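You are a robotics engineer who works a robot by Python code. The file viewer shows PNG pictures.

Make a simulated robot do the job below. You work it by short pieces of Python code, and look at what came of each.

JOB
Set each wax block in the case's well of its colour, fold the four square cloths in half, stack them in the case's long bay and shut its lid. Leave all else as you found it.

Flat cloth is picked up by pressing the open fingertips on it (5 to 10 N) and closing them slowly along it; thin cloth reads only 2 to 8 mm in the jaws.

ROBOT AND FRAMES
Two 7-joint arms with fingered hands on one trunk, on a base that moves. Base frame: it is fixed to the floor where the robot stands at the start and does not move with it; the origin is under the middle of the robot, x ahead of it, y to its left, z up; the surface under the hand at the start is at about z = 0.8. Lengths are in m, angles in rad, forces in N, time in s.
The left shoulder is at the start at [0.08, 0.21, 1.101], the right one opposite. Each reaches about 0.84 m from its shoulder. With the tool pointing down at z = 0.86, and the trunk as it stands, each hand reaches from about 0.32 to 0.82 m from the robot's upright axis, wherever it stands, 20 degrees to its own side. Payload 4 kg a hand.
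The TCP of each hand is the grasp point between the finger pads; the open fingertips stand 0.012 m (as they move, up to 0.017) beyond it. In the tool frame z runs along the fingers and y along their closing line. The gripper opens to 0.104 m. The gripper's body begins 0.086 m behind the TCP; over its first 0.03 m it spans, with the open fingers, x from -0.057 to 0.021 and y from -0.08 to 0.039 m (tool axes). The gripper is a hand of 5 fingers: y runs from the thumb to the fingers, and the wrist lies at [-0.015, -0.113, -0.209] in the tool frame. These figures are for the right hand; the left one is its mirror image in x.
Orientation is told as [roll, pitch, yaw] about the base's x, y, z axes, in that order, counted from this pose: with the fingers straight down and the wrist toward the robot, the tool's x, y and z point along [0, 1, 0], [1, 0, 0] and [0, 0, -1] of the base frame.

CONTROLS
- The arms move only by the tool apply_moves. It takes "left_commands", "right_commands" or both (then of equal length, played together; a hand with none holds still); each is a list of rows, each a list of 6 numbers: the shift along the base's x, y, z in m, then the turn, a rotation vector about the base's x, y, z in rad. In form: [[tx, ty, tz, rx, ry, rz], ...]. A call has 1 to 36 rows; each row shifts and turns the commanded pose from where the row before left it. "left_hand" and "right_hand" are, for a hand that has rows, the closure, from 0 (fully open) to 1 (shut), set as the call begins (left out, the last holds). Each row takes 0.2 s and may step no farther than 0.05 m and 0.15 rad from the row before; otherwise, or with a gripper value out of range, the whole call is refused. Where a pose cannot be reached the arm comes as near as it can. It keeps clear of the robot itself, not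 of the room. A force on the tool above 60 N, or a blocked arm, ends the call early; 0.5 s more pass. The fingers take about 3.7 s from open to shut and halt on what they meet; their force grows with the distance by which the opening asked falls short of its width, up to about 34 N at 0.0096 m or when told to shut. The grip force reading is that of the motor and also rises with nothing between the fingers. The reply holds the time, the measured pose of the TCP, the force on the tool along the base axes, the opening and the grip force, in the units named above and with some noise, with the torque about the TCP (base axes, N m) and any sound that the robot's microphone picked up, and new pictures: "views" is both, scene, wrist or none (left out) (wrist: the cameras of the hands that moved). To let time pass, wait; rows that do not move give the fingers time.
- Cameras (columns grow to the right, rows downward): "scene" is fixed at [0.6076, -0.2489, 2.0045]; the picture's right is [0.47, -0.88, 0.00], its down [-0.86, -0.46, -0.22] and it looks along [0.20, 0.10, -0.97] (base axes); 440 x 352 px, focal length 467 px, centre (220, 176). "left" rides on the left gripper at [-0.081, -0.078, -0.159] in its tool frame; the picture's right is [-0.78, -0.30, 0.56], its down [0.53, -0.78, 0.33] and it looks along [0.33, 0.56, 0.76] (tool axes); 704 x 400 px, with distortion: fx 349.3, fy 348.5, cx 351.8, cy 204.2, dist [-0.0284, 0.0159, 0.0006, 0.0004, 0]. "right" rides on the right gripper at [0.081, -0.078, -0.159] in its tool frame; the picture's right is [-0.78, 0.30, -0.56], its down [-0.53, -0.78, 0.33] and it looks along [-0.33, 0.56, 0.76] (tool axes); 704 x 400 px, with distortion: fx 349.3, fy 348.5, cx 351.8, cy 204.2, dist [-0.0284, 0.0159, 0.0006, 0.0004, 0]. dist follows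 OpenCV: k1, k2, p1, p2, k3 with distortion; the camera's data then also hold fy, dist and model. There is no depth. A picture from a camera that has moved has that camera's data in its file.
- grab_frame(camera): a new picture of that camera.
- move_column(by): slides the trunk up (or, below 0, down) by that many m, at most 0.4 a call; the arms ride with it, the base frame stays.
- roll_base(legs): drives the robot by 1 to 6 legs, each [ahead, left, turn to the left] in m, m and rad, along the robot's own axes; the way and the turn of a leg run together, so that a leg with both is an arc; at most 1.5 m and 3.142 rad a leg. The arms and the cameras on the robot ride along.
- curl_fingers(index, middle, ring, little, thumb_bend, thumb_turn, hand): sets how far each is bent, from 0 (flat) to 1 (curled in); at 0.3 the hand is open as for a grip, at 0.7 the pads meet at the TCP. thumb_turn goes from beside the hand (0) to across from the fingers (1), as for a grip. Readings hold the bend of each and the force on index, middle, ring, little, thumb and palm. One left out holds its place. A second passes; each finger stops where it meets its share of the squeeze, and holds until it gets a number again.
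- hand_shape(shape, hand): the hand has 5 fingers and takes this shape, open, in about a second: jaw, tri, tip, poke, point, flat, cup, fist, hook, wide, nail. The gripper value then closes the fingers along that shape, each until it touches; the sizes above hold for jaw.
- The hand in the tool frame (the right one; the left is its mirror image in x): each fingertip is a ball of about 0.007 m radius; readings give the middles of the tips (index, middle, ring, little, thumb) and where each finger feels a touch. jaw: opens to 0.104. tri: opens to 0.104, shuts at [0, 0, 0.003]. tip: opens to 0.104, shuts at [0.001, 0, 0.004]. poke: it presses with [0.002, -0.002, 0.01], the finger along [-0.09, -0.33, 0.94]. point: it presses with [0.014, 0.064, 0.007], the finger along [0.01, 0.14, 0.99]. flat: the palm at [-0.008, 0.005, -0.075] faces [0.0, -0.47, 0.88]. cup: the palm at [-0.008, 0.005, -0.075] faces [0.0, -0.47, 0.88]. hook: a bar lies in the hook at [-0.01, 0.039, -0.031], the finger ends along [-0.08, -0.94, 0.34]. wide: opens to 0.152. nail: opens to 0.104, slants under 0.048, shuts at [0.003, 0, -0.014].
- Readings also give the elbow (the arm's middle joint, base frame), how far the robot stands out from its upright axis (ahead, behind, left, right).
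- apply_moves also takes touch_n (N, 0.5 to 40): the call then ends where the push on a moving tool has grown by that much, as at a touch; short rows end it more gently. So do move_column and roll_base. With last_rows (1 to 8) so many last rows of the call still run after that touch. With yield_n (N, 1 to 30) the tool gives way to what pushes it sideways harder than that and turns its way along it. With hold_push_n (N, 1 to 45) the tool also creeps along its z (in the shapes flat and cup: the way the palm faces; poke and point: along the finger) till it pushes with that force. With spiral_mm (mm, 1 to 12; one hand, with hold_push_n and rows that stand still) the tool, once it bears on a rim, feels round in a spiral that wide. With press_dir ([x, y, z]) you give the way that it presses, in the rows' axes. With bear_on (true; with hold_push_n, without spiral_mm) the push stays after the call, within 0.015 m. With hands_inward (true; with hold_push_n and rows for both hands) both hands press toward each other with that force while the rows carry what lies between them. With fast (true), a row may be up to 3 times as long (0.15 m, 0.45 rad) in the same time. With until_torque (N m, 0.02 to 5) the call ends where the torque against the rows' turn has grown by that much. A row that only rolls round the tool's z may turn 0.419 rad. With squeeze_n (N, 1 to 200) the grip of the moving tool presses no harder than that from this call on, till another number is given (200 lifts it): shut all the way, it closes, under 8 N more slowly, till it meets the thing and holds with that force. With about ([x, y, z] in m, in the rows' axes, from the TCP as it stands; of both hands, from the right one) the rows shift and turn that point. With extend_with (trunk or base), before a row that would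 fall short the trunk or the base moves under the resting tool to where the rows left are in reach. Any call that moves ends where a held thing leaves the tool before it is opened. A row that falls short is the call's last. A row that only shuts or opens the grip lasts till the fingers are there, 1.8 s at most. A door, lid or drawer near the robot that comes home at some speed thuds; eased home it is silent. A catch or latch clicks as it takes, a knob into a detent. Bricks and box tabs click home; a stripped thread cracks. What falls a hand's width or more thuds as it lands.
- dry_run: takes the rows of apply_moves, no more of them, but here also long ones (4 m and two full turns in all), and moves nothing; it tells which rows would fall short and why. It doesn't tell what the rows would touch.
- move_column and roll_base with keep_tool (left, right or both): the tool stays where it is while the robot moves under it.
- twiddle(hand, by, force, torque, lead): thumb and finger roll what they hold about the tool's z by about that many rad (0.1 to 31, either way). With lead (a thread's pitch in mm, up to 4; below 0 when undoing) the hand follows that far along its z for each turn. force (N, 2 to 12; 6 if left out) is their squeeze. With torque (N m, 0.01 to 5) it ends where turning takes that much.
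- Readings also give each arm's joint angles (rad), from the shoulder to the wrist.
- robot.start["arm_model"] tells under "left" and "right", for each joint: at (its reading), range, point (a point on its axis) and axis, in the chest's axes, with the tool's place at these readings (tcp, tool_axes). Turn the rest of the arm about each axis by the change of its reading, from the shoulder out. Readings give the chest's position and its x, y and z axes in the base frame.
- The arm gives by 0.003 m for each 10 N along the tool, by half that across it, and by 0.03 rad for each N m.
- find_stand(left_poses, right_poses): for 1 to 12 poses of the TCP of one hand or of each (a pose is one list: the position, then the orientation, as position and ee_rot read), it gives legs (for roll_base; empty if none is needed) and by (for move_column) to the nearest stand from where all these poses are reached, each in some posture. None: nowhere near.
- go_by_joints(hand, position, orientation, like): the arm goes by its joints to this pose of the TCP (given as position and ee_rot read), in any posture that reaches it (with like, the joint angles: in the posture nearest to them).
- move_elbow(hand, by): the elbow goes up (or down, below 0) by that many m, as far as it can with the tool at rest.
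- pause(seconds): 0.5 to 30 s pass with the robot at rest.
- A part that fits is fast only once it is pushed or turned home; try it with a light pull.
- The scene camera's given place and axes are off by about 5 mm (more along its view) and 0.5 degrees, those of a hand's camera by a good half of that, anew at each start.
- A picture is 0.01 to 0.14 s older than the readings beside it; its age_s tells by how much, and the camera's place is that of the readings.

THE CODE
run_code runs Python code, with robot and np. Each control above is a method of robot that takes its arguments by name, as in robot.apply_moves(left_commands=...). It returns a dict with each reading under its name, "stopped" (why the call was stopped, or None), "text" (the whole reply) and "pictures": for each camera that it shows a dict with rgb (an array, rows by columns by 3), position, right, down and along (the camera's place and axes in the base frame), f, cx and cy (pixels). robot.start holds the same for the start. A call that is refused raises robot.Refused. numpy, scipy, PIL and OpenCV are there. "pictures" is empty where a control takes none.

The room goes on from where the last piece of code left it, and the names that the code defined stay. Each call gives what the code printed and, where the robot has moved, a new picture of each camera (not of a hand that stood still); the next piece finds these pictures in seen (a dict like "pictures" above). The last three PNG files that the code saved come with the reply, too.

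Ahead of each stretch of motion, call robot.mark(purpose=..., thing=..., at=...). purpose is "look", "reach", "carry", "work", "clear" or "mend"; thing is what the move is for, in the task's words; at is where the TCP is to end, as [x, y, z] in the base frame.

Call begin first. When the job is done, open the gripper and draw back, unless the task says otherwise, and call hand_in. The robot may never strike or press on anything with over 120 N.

Request:
begin()

```text
The code runs in /workdir/runs/start0.
time: 0.0
left_position: [0.504, 0.028, 1.1993]
left_ee_rot: [0.002, 0.002, 0.002]
left_ft_force: [0.0, 0.0, 0.0]
left_ft_torque: [0.0, 0.0, 0.0]
left_opening: 0.1037
left_grip_force: 0.0
left_shape: jaw
left_bend: [0.3, 0.3, 0.3, 0.3, 0.3, 0.97]
left_finger forces: [0.0, 0.1, 0.0, 0.0, 0.0, 0.0]
left_fingertips: [[-0.006, 0.057, 0.0033], [0.0106, 0.0594, 0.0039], [0.0277, 0.0607, -0.0001], [0.0425, 0.0575, -0.0193], [0.0, -0.0591, 0.0021]]
left_joint angles: [0.157, 1.995, -0.902, 1.234, 1.141, -2.014, 0.927]
left_elbow: [0.3529, 0.269, 1.213]
right_position: [0.4549, -0.3801, 1.1311]
right_ee_rot: [0.002, 0.002, 0.002]
right_ft_force: [0.0, 0.0, 0.0]
right_ft_torque: [0.0, 0.0, 0.0]
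right_opening: 0.1037
right_grip_force: 0.0
right_shape: jaw
right_bend: [0.3, 0.3, 0.3, 0.3, 0.3, 0.97]
right_finger forces: [0.0, 0.0, 0.0, 0.1, 0.1, 0.1]
right_fingertips: [[0.0056, 0.0578, 0.0032], [-0.0105, 0.0584, 0.0042], [-0.0286, 0.0596, 0.0002], [-0.0432, 0.0574, -0.0185], [0.0001, -0.0589, 0.0018]]
right_joint angles: [1.316, 1.756, -0.815, 1.56, 1.567, -1.703, 0.302]
right_elbow: [0.141, -0.502, 1.142]
trunk travel left (down, up): [-0.476, 0.364]
robot x, y, heading: [-0.0006, 0.0009, 0.002]
stands out: [0.58, 0.27, 0.34, 0.56]
chest position: [0.0028, -0.0013, 1.1008]
chest axes: [[1.0, 0.0, -0.0025], [0.0, 1.0, 0.0012], [0.0025, -0.0012, 1.0]]
at 0 s; pictures: scene, right, left
```

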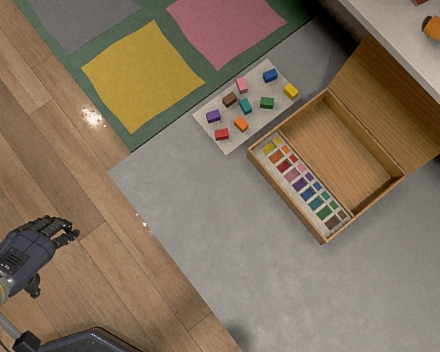

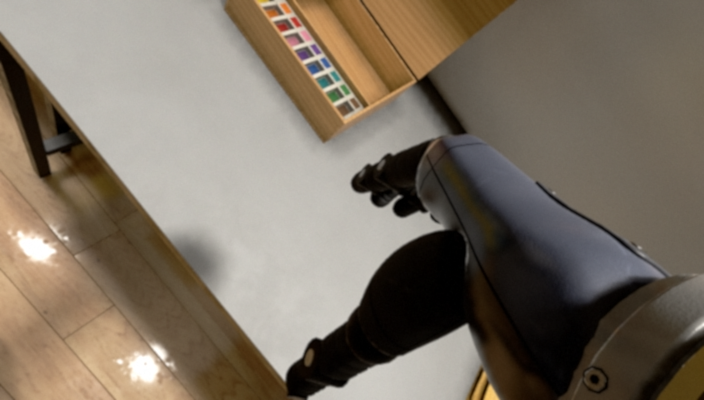

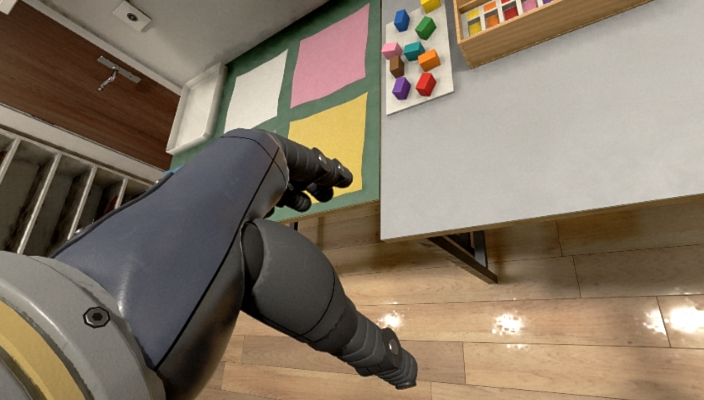

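```python
import numpy as np, cv2
from PIL import Image
st=robot.start
print(st.keys())
for k,v in st['pictures'].items():
    print(k,{a:(b if a!='rgb' else b.shape) for a,b in v.items()})
print(st['arm_model'])
def up(rgb,s,box=None):
    if box: rgb=rgb[box[1]:box[3],box[0]:box[2]]
    return cv2.resize(rgb,None,fx=s,fy=s,interpolation=cv2.INTER_CUBIC)
Image.fromarray(up(st['pictures']['scene']['rgb'],3)).save('a.png')
Image.fromarray(up(st['pictures']['left']['rgb'],2)).save('b.png')
Image.fromarray(up(st['pictures']['right']['rgb'],2)).save('c.png')
```

```text
dict_keys(['stopped', 'text', 'time', 'left_position', 'left_ee_rot', 'left_ft_force', 'left_ft_torque', 'left_opening', 'left_grip_force', 'left_shape', 'left_bend', 'left_finger forces', 'left_fingertips', 'left_joint angles', 'left_elbow', 'right_position', 'right_ee_rot', 'right_ft_force', 'right_ft_torque', 'right_opening', 'right_grip_force', 'right_shape', 'right_bend', 'right_finger forces', 'right_fingertips', 'right_joint angles', 'right_elbow', 'trunk travel left (down, up)', 'robot x, y, heading', 'stands out', 'chest position', 'chest axes', 'pictures', 'arm_model'])
scene {'position': array([ 0.6076, -0.2489,  2.0045]), 'right': array([ 0.4706, -0.8823,  0.    ]), 'down': array([-0.8603, -0.4588, -0.2223]), 'along': array([ 0.1962,  0.1046, -0.975 ]), 'f': 467.0, 'cx': 220.0, 'cy': 176.0, 'age_s': 0.045, 'rgb': (352, 440, 3)}
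right {'position': array([ 0.3768, -0.2993,  1.2908]), 'right': array([ 0.2992, -0.776 ,  0.5553]), 'down': array([-0.7758, -0.5366, -0.3319]), 'along': array([ 0.5556, -0.3315, -0.7625]), 'f': 349.3, 'cx': 351.8, 'cy': 204.2, 'fy': 348.5, 'dist': array([-0.0284,  0.0159,  0.0006,  0.0004,  0.    ]), 'model': 'radial', 'age_s': 0.043, 'rgb': (400, 704, 3)}
left {'position': array([ 0.4259, -0.0532,  1.3574]), 'right': array([-0.2952, -0.7765, -0.5568]), 'down': array([-0.7788,  0.5331, -0.3304]), 'along': array([ 0.5534,  0.3361, -0.7621]), 'f': 349.3, 'cx': 351.8, 'cy': 204.2, 'fy': 348.5, 'dist': array([-0.0284,  0.0159,  0.0006,  0.0004,  0.    ]), 'model': 'radial', 'age_s': 0.017, 'rgb': (400, 704, 3)}
{'left': {'at': [0.15725, 1.99543, -0.90303, 1.23395, 1.14179, -2.01376, 0.92747], 'range': [[-1.8675, 1.8675], [-1.15192, 2.16421], [-2.56563, 2.56563], [0.03491, 2.56563], [-2.86234, 2.86234], [-2.00713, 2.00713], [-3.00197, 3.00197]], 'point': [[0.077, 0.2114, 0.07], [0.0772, 0.2113, 0.0], [0.1581, 0.2242, 0.0373], [0.3495, 0.2705, 0.113], [0.3483, 0.1931, 0.1732], [0.3838, 0.0459, 0.3099], [0.4261, 0.0459, 0.2541]], 'axis': [[-0.0025, 0.0012, 1.0], [0.1566, -0.9877, 0.0016], [-0.8989, -0.1431, -0.4142], [0.4183, -0.5618, -0.7137], [-0.1739, 0.7217, -0.67], [-0.6368, -0.6014, -0.4825], [-0.6042, 0.0004, 0.7968]], 'slides': [False, False, False, False, False, False, False], 'tcp': [0.4979, 0.0308, 0.1011], 'tool_axes': [[-0.0012, 1.0, -0.0014], [1.0, 0.0012, 0.003], [0.003, -0.0014, -1.0]]}, 'right': {'at': [1.31668, 1.75528, -0.81437, 1.56032, 1.568, -1.70414, 0.30107], 'range': [[-1.8675, 1.8675], [-1.15192, 2.16421], [-2.56563, 2.56563], [0.03491, 2.56563], [-2.86234, 2.86234], [-2.00713, 2.00713], [-3.00197, 3.00197]], 'point': [[0.077, -0.2086, 0.0705], [0.0772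, -0.2087, 0.0005], [0.0994, -0.2943, 0.0172], [0.1378, -0.5002, 0.0426], [0.1976, -0.4527, 0.1041], [0.3349, -0.3925, 0.2424], [0.3772, -0.3924, 0.1866]], 'axis': [[0.0025, -0.0012, -1.0], [-0.9679, -0.2514, -0.0022], [0.2467, -0.9512, 0.1851], [-0.6997, -0.0426, 0.7132], [0.6731, 0.2955, 0.678], [0.2377, -0.9545, 0.18], [0.6047, 0.0004, -0.7965]], 'slides': [False, False, False, False, False, False, False], 'tcp': [0.4491, -0.3774, 0.0336], 'tool_axes': [[-0.0016, 1.0, -0.0007], [1.0, 0.0016, 0.0036], [0.0036, -0.0007, -1.0]]}}
at 0 s; pictures: a.png, b.png, c.png
```

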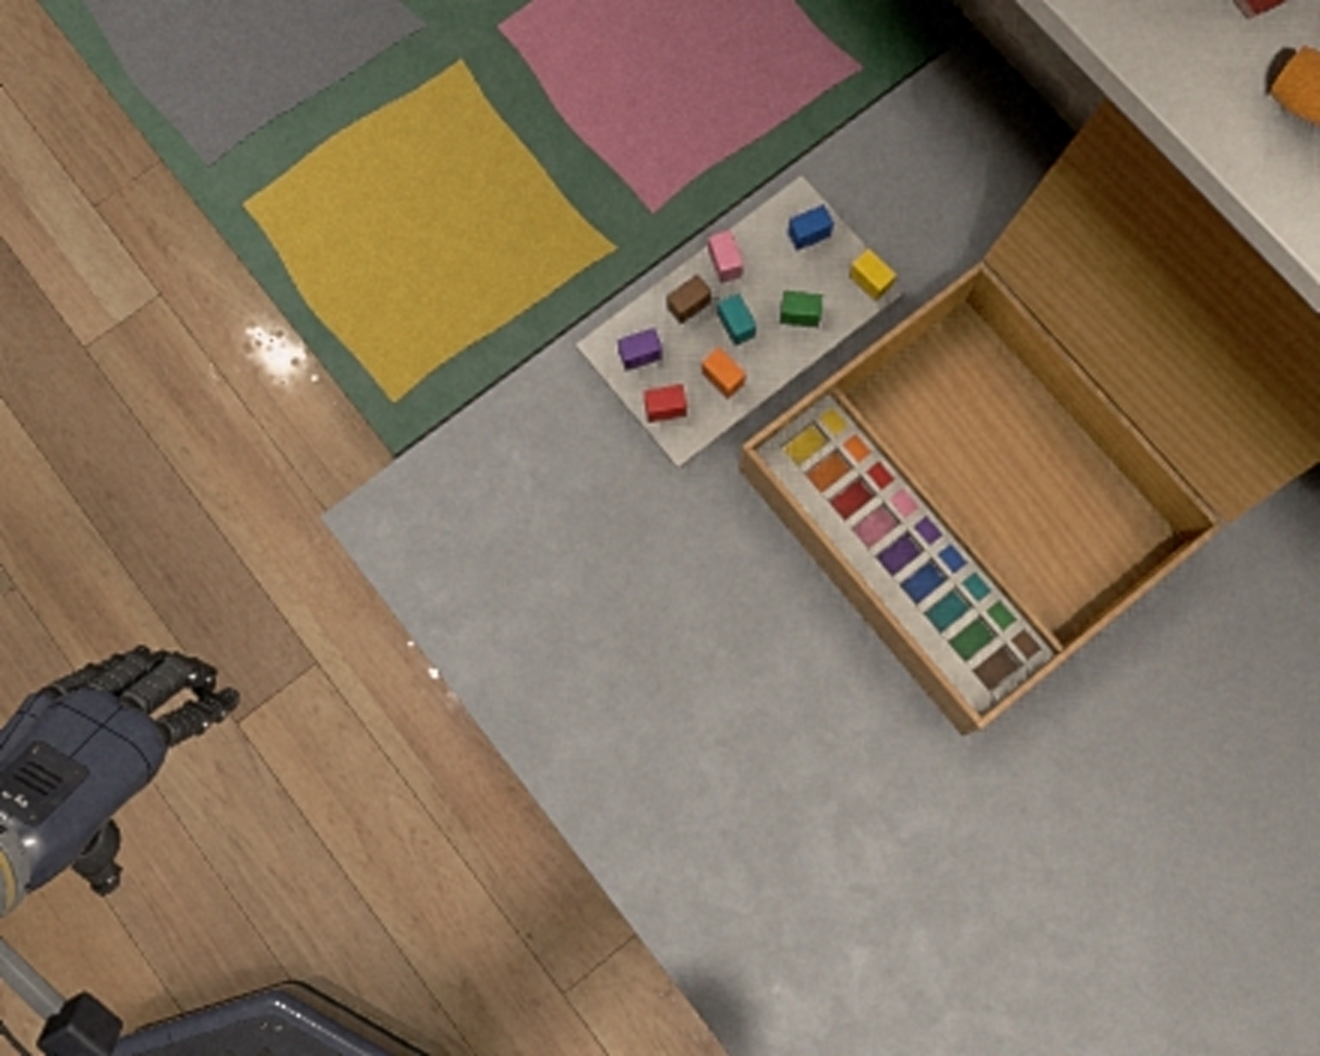

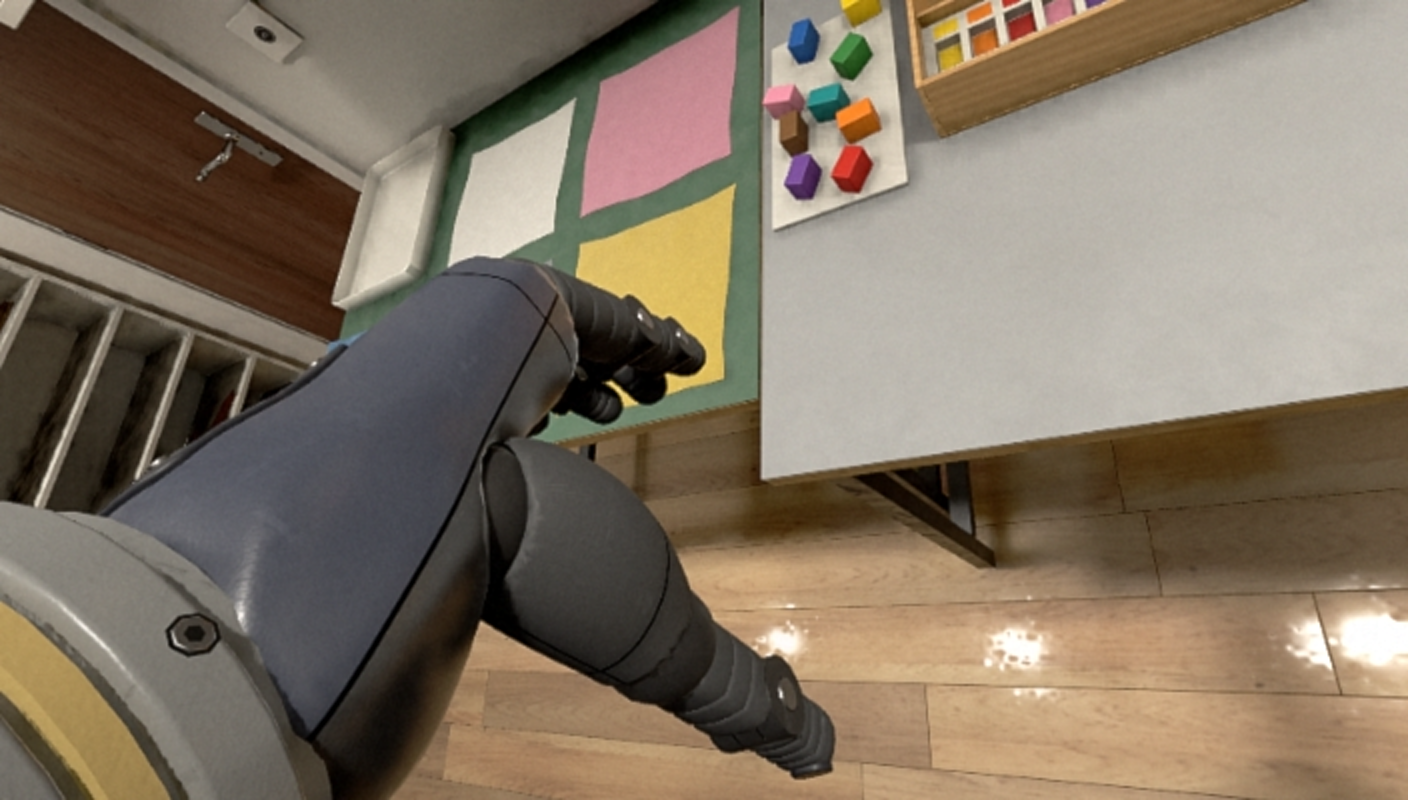

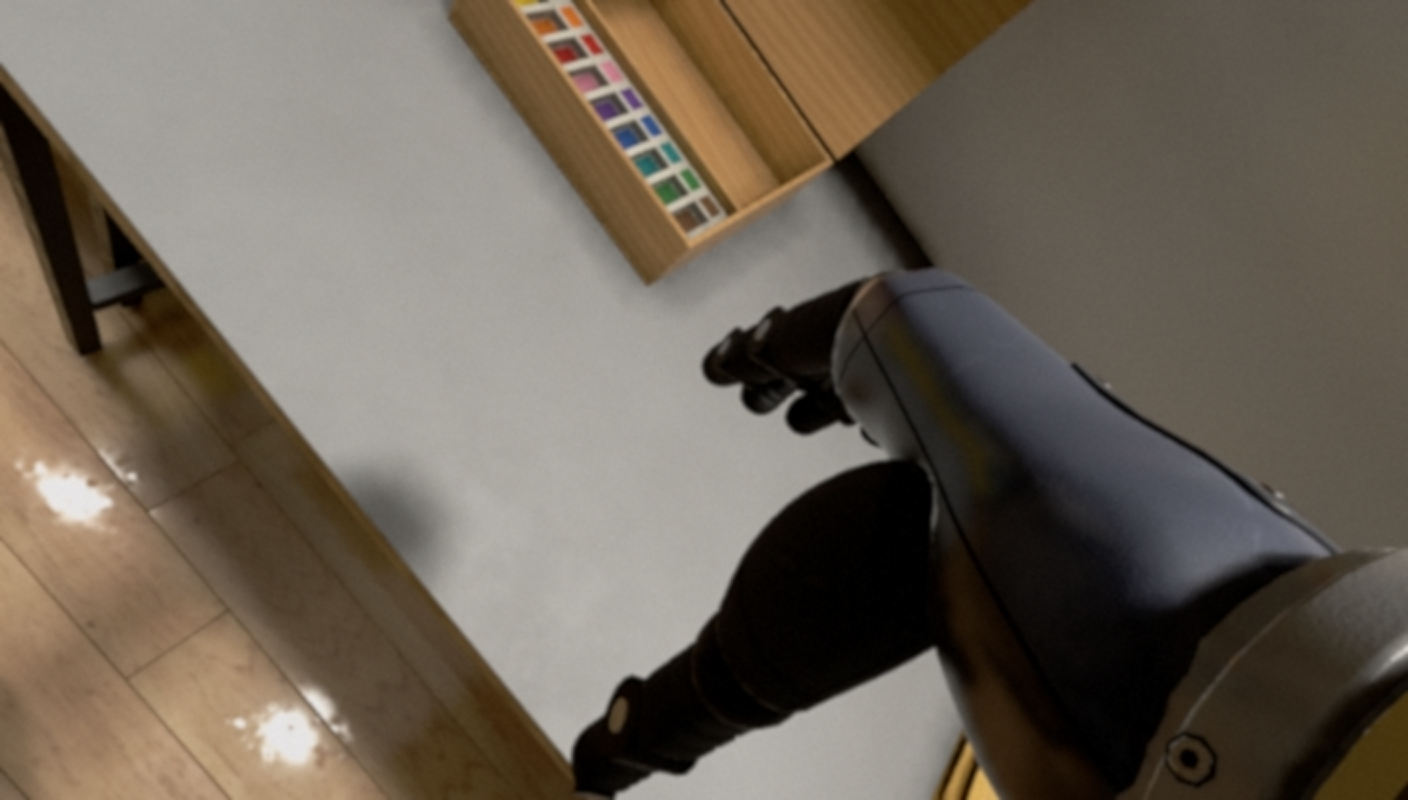

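```python
from scipy.spatial.transform import Rotation as Rot
from scipy.optimize import least_squares
def grab(cam,n=1):
    ps=[]
    for i in range(n):
        r=robot.grab_frame(camera=cam)
        p=r['pictures'][cam] if 'pictures' in r else r
        ps.append(p)
    p=dict(ps[-1]); p['rgb']=np.clip(np.mean([q['rgb'].astype(float) for q in ps],0)+.5,0,255).astype(np.uint8)
    return p
def proj(p,P):
    P=np.asarray(P,float); d=P-np.array(p['position'])
    x=d@np.array(p['right']); y=d@np.array(p['down']); z=d@np.array(p['along'])
    x=x/z;y=y/z
    if 'dist' in p and p['dist'] is not None:
        k1,k2,p1,p2,k3=p['dist']; r2=x*x+y*y; s=1+k1*r2+k2*r2*r2
        x,y=x*s+2*p1*x*y+p2*(r2+2*x*x), y*s+p1*(r2+2*y*y)+2*p2*x*y
    u=p['f']*x+p['cx']; v=p.get('fy',p['f'])*y+p['cy']
    u=np.where(z>0.01,u,-1e4); v=np.where(z>0.01,v,-1e4)
    return np.stack([u,v],-1)
def ray(p,uv):
    x=(uv[0]-p['cx'])/p['f']; y=(uv[1]-p['cy'])/p.get('fy',p['f'])
    if 'dist' in p and p['dist'] is not None:
        k1,k2,p1,p2,k3=p['dist']; x0,y0=x,y
        for i in range(10):
            r2=x*x+y*y; s=1+k1*r2+k2*r2*r2
            x,y=(x0-2*p1*x*y-p2*(r2+2*x*x))/s,(y0-p1*(r2+2*y*y)-2*p2*x*y)/s
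    d=x*np.array(p['right'])+y*np.array(p['down'])+np.array(p['along'])
    return d/np.linalg.norm(d)
def bp(p,uv,z):
    d=ray(p,uv); o=np.array(p['position']); return o+d*(z-o[2])/d[2]
def tri(obs):
    A=np.zeros((3,3));b=np.zeros(3)
    for p,uv in obs:
        d=ray(p,uv); M=np.eye(3)-np.outer(d,d); A+=M; b+=M@np.array(p['position'])
    X=np.linalg.solve(A,b)
    return X,[np.round(proj(p,X)-np.array(uv),1) for p,uv in obs]
def ortho(p,z,x0,x1,y0,y1,res=0.001,grid=0.05):
    # up = +x, left = +y
    xs=np.arange(x1,x0,-res); ys=np.arange(y1,y0,-res)
    X,Y=np.meshgrid(xs,ys,indexing='ij')
    uv=proj(p,np.stack([X,Y,np.full_like(X,z)],-1)).astype(np.float32)
    im=cv2.remap(p['rgb'],uv[...,0],uv[...,1],cv2.INTER_CUBIC)
    if grid:
        ov=im.copy()
        for x in np.arange(np.ceil(x0/grid)*grid,x1,grid):
            r=int(round((x1-x)/res)); cv2.line(ov,(0,r),(im.shape[1],r),(0,255,255),1)
        for y in np.arange(np.ceil(y0/grid)*grid,y1,grid):
            c=int(round((y1-y)/res)); cv2.line(ov,(c,0),(c,im.shape[0]),(0,255,255),1)
        im=cv2.addWeighted(im,0.75,ov,0.25,0)
        for x in np.arange(np.ceil(x0/grid)*grid,x1,grid):
            r=int(round((x1-x)/res)); cv2.putText(im,'%.2f'%x,(0,r-2),0,0.4,(255,255,0),1)
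        for y in np.arange(np.ceil(y0/grid)*grid,y1,grid):
            c=int(round((y1-y)/res)); cv2.putText(im,'%.2f'%y,(c+2,10),0,0.4,(255,255,0),1)
    return im
def save(im,n): Image.fromarray(im).save(n)
S0=grab('scene',8); L0=grab('left',4); R0=grab('right',4)
print('table corner',tri([(S0,(323/3-.33,517/3-.33)),(L0,(762/2-.25,478/2-.25))]))
print('yellow',tri([(S0,(394/3-.33,402/3-.33)),(L0,(723/2-.25,379/2-.25))]))
print('yellow',tri([(S0,(617/3-.33,248/3-.33)),(L0,(737/2-.25,183/2-.25))]))
print('pink',tri([(S0,(862/3-.33,67/3-.33)),(L0,(739/2-.25,6/2-.25))]))
print('card',tri([(S0,(680/3-.33,465/3-.33)),(L0,(908/2-.25,183/2-.25))]))
print('case top fl',tri([(S0,(745/3-.33,446/3-.33)),(L0,(918/2-.25,86/2-.25))]))
print('case top fr',tri([(S0,(981/3-.33,728/3-.33)),(R0,(691/2-.25,248/2-.25))]))
print('case top br',tri([(S0,(1215/3-.33,523/3-.33)),(R0,(835/2-.25,163/2-.25))]))
save(ortho(S0,0.8,0.3,1.4,-0.7,0.6,0.001,0.1),'a.png')
save(ortho(L0,0.8,0.3,1.6,-0.4,1.2,0.0013,0.1),'b.png')
save(up(S0['rgb'],6,(180,40,420,260)),'c.png')
```

```text
table corner (array([0.71716083, 0.15012533, 0.81464028]), [array([-2. , -0.9]), array([ 2.7, -1.6])])
yellow (array([0.83746012, 0.14894998, 0.81390098]), [array([-1.9, -0.9]), array([ 2.4, -1.3])])
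yellow (array([1.06336211, 0.04398235, 0.80845333]), [array([-1.3, -1. ]), array([ 1.8, -0.8])])
pink (array([ 1.33561496, -0.07151797,  0.80812254]), [array([-1.6, -1.4]), array([ 2.1, -1. ])])
card (array([ 0.91017417, -0.10241454,  0.80500754]), [array([-1.4, -1.5]), array([ 2.9, -0.9])])
case top fl (array([ 0.93235189, -0.15164803,  0.87702006]), [array([-1.3, -1.5]), array([ 3., -1.])])
case top fr (array([ 0.81203383, -0.42258459,  0.87546893]), [array([-2.9, -2. ]), array([3.8, 2.9])])
case top br (array([ 1.0548789 , -0.52417177,  0.87774953]), [array([-1.8, -1.2]), array([1.8, 1.5])])
at 0 s; pictures: a.png, b.png, c.png
```

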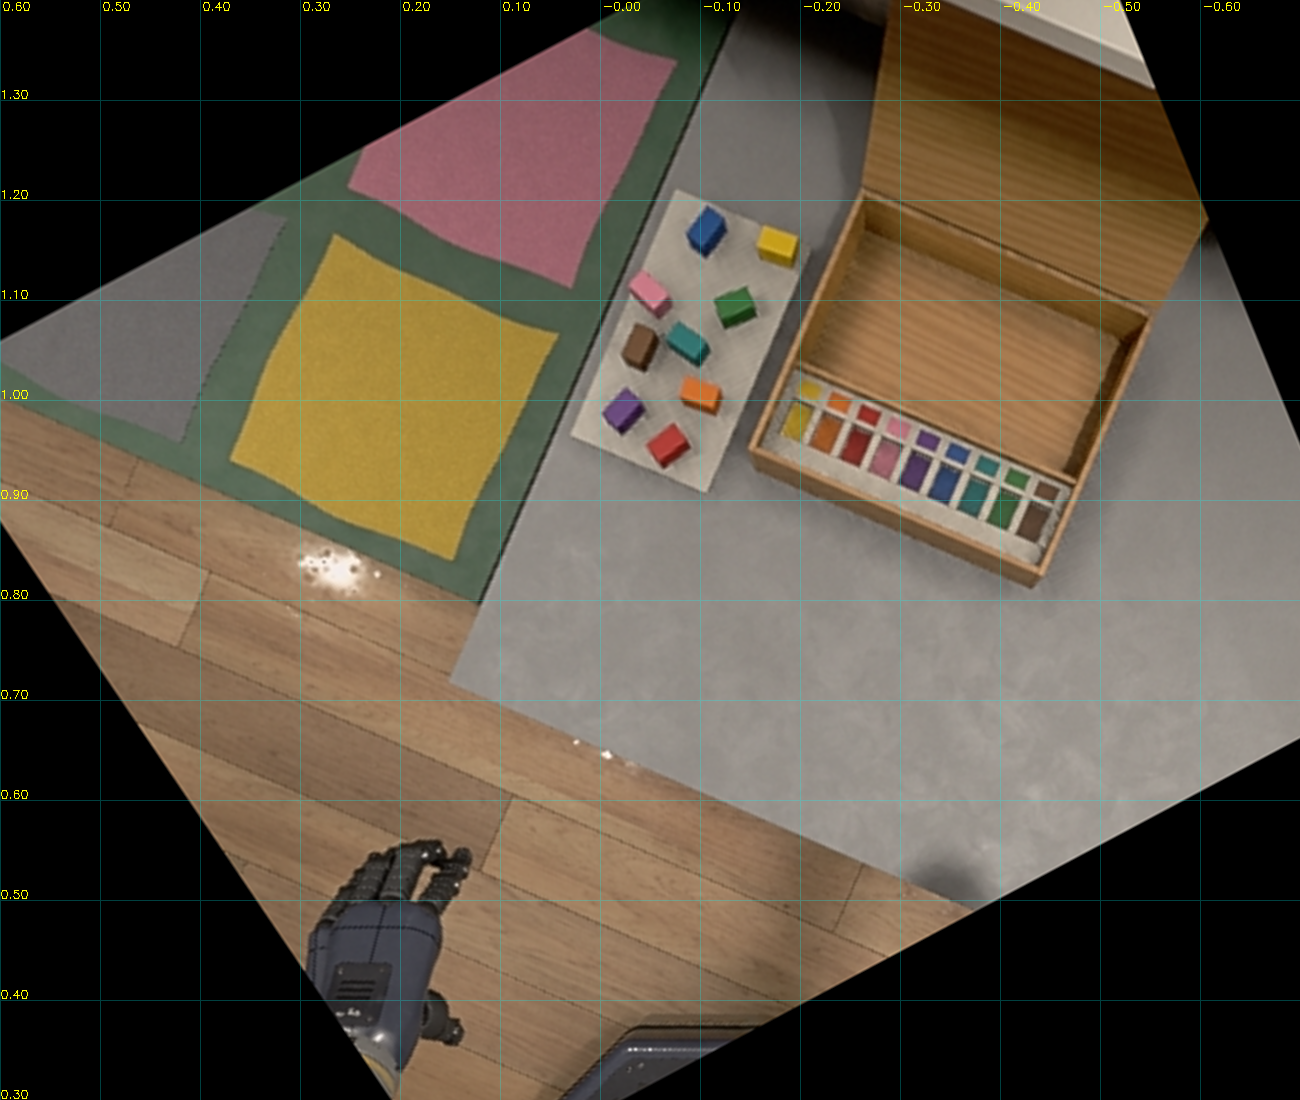

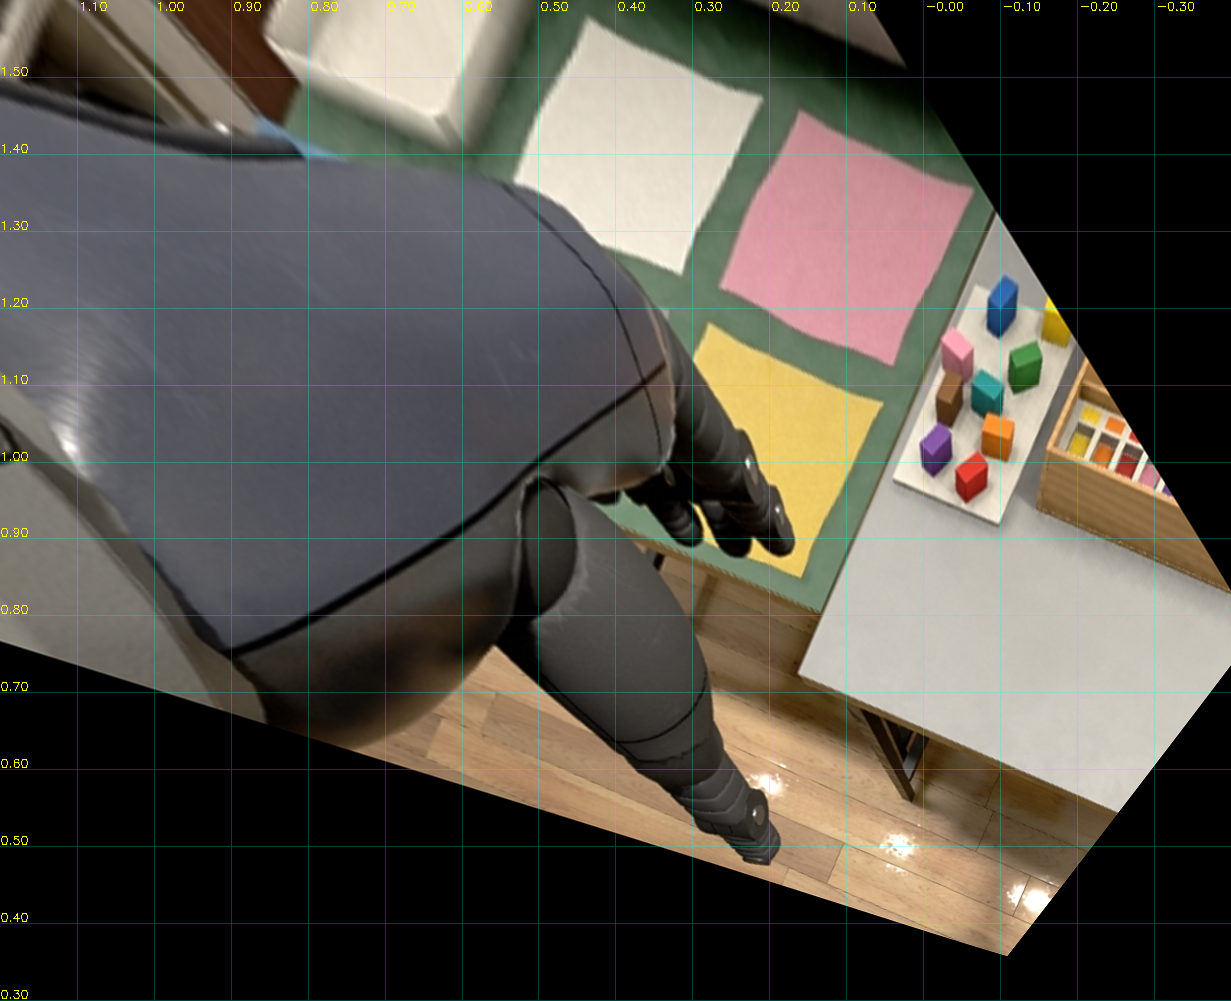

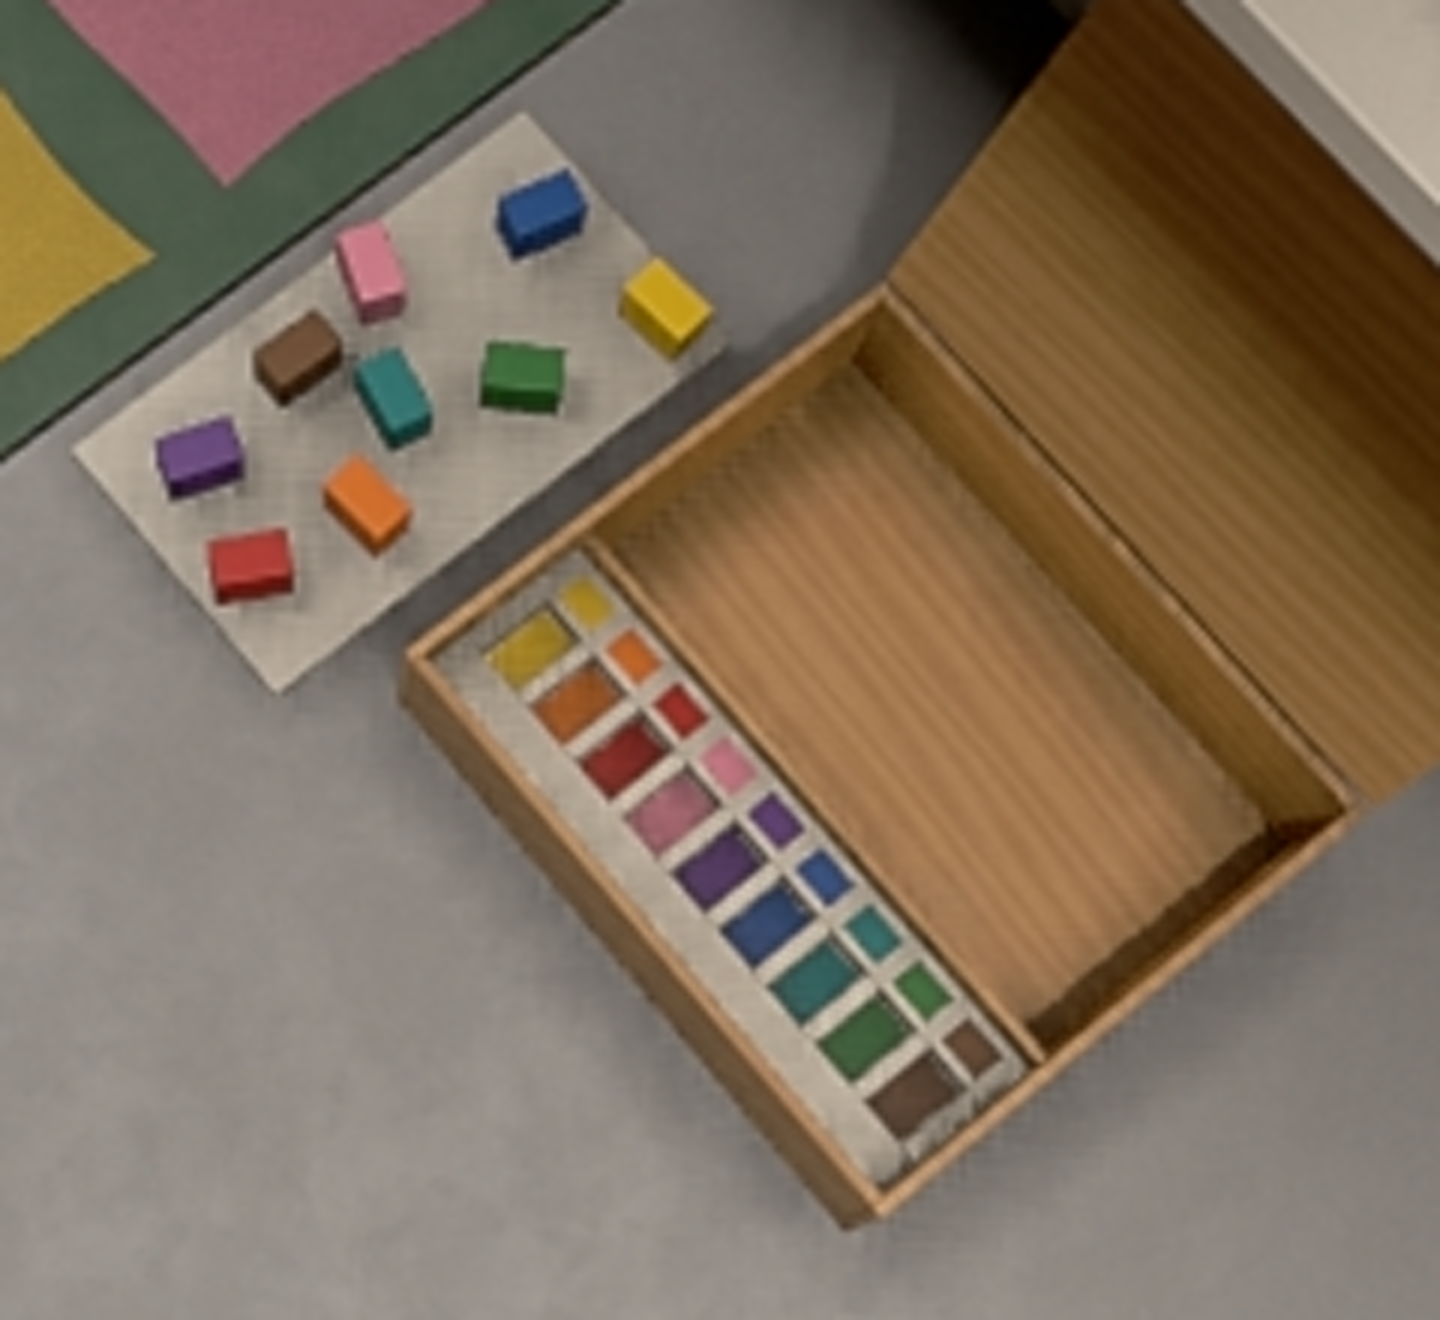

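```python
TH=np.radians(-23.0)
RT=Rot.from_euler('z',TH).as_matrix()   # table->base
def W(P): return np.asarray(P,float)@RT.T
def T(P): return np.asarray(P,float)@RT
def orthoT(p,z,x0,x1,y0,y1,res=0.001,grid=0.05):
    q=dict(p)
    for k in ['position','right','down','along']: q[k]=T(p[k])
    return ortho(q,z,x0,x1,y0,y1,res,grid)
np.set_printoptions(precision=4,suppress=True,linewidth=160)
print('leg foot L',T(bp(L0,(995/2,565/2),0)),'R',T(bp(R0,(90/2,352/2),0)))
print('green table leg dir',[T(bp(L0,(588/2,455/2),z)) for z in (0,0.3,0.6)])
print('wall/table',T(bp(L0,(455/2,128/2),0.8)),T(bp(L0,(655/2,2/2),0.8)),T(bp(R0,(930/2,262/2),0.8)))
for z in (1.2,1.3,1.4,1.5): print('shelf',z,T(bp(S0,(1020/3,0),z)),T(bp(S0,(1319/3,310/3),z)))
print('lid edge', [T(bp(S0,(1108/3,102/3),z)) for z in (1.0,1.05,1.1,1.15)])
print('lid edge R', [T(bp(R0,(1032/2,1),z)) for z in (1.0,1.05,1.1,1.15)])
save(orthoT(S0,0.825,0.8,1.25,-0.12,0.48,0.0005,0.05),'a.png')
save(orthoT(L0,0.8,0.5,1.45,0.2,1.6,0.0012,0.1),'b.png')
save(up(L0['rgb'],6,(360,0,600,130)),'c.png')
```

```text
leg foot L [0.6444 0.3962 0.    ] R [ 0.6394  0.4068 -0.    ]
green table leg dir [array([1.0228, 1.4427, 0.    ]), array([0.888 , 1.1498, 0.3   ]), array([0.7532, 0.8569, 0.6   ])]
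wall/table [1.3784 1.0906 0.8   ] [1.3834 0.6177 0.8   ] [ 1.3609 -0.2378  0.8   ]
shelf 1.2 [1.1716 0.2767 1.2   ] [1.1707 0.0044 1.2   ]
shelf 1.3 [1.1075 0.2433 1.3   ] [1.1068 0.0049 1.3   ]
shelf 1.4 [1.0435 0.21   1.4   ] [1.0429 0.0054 1.4   ]
shelf 1.5 [0.9795 0.1766 1.5   ] [0.979  0.0058 1.5   ]
lid edge [array([1.2928, 0.2326, 1.    ]), array([1.2612, 0.2215, 1.05  ]), array([1.2295, 0.2103, 1.1   ]), array([1.1978, 0.1991, 1.15  ])]
lid edge R [array([ 1.6297, -0.0338,  1.    ]), array([ 1.4292, -0.05  ,  1.05  ]), array([ 1.2288, -0.0663,  1.1   ]), array([ 1.0283, -0.0825,  1.15  ])]
at 0 s; pictures: a.png, b.png, c.png
```

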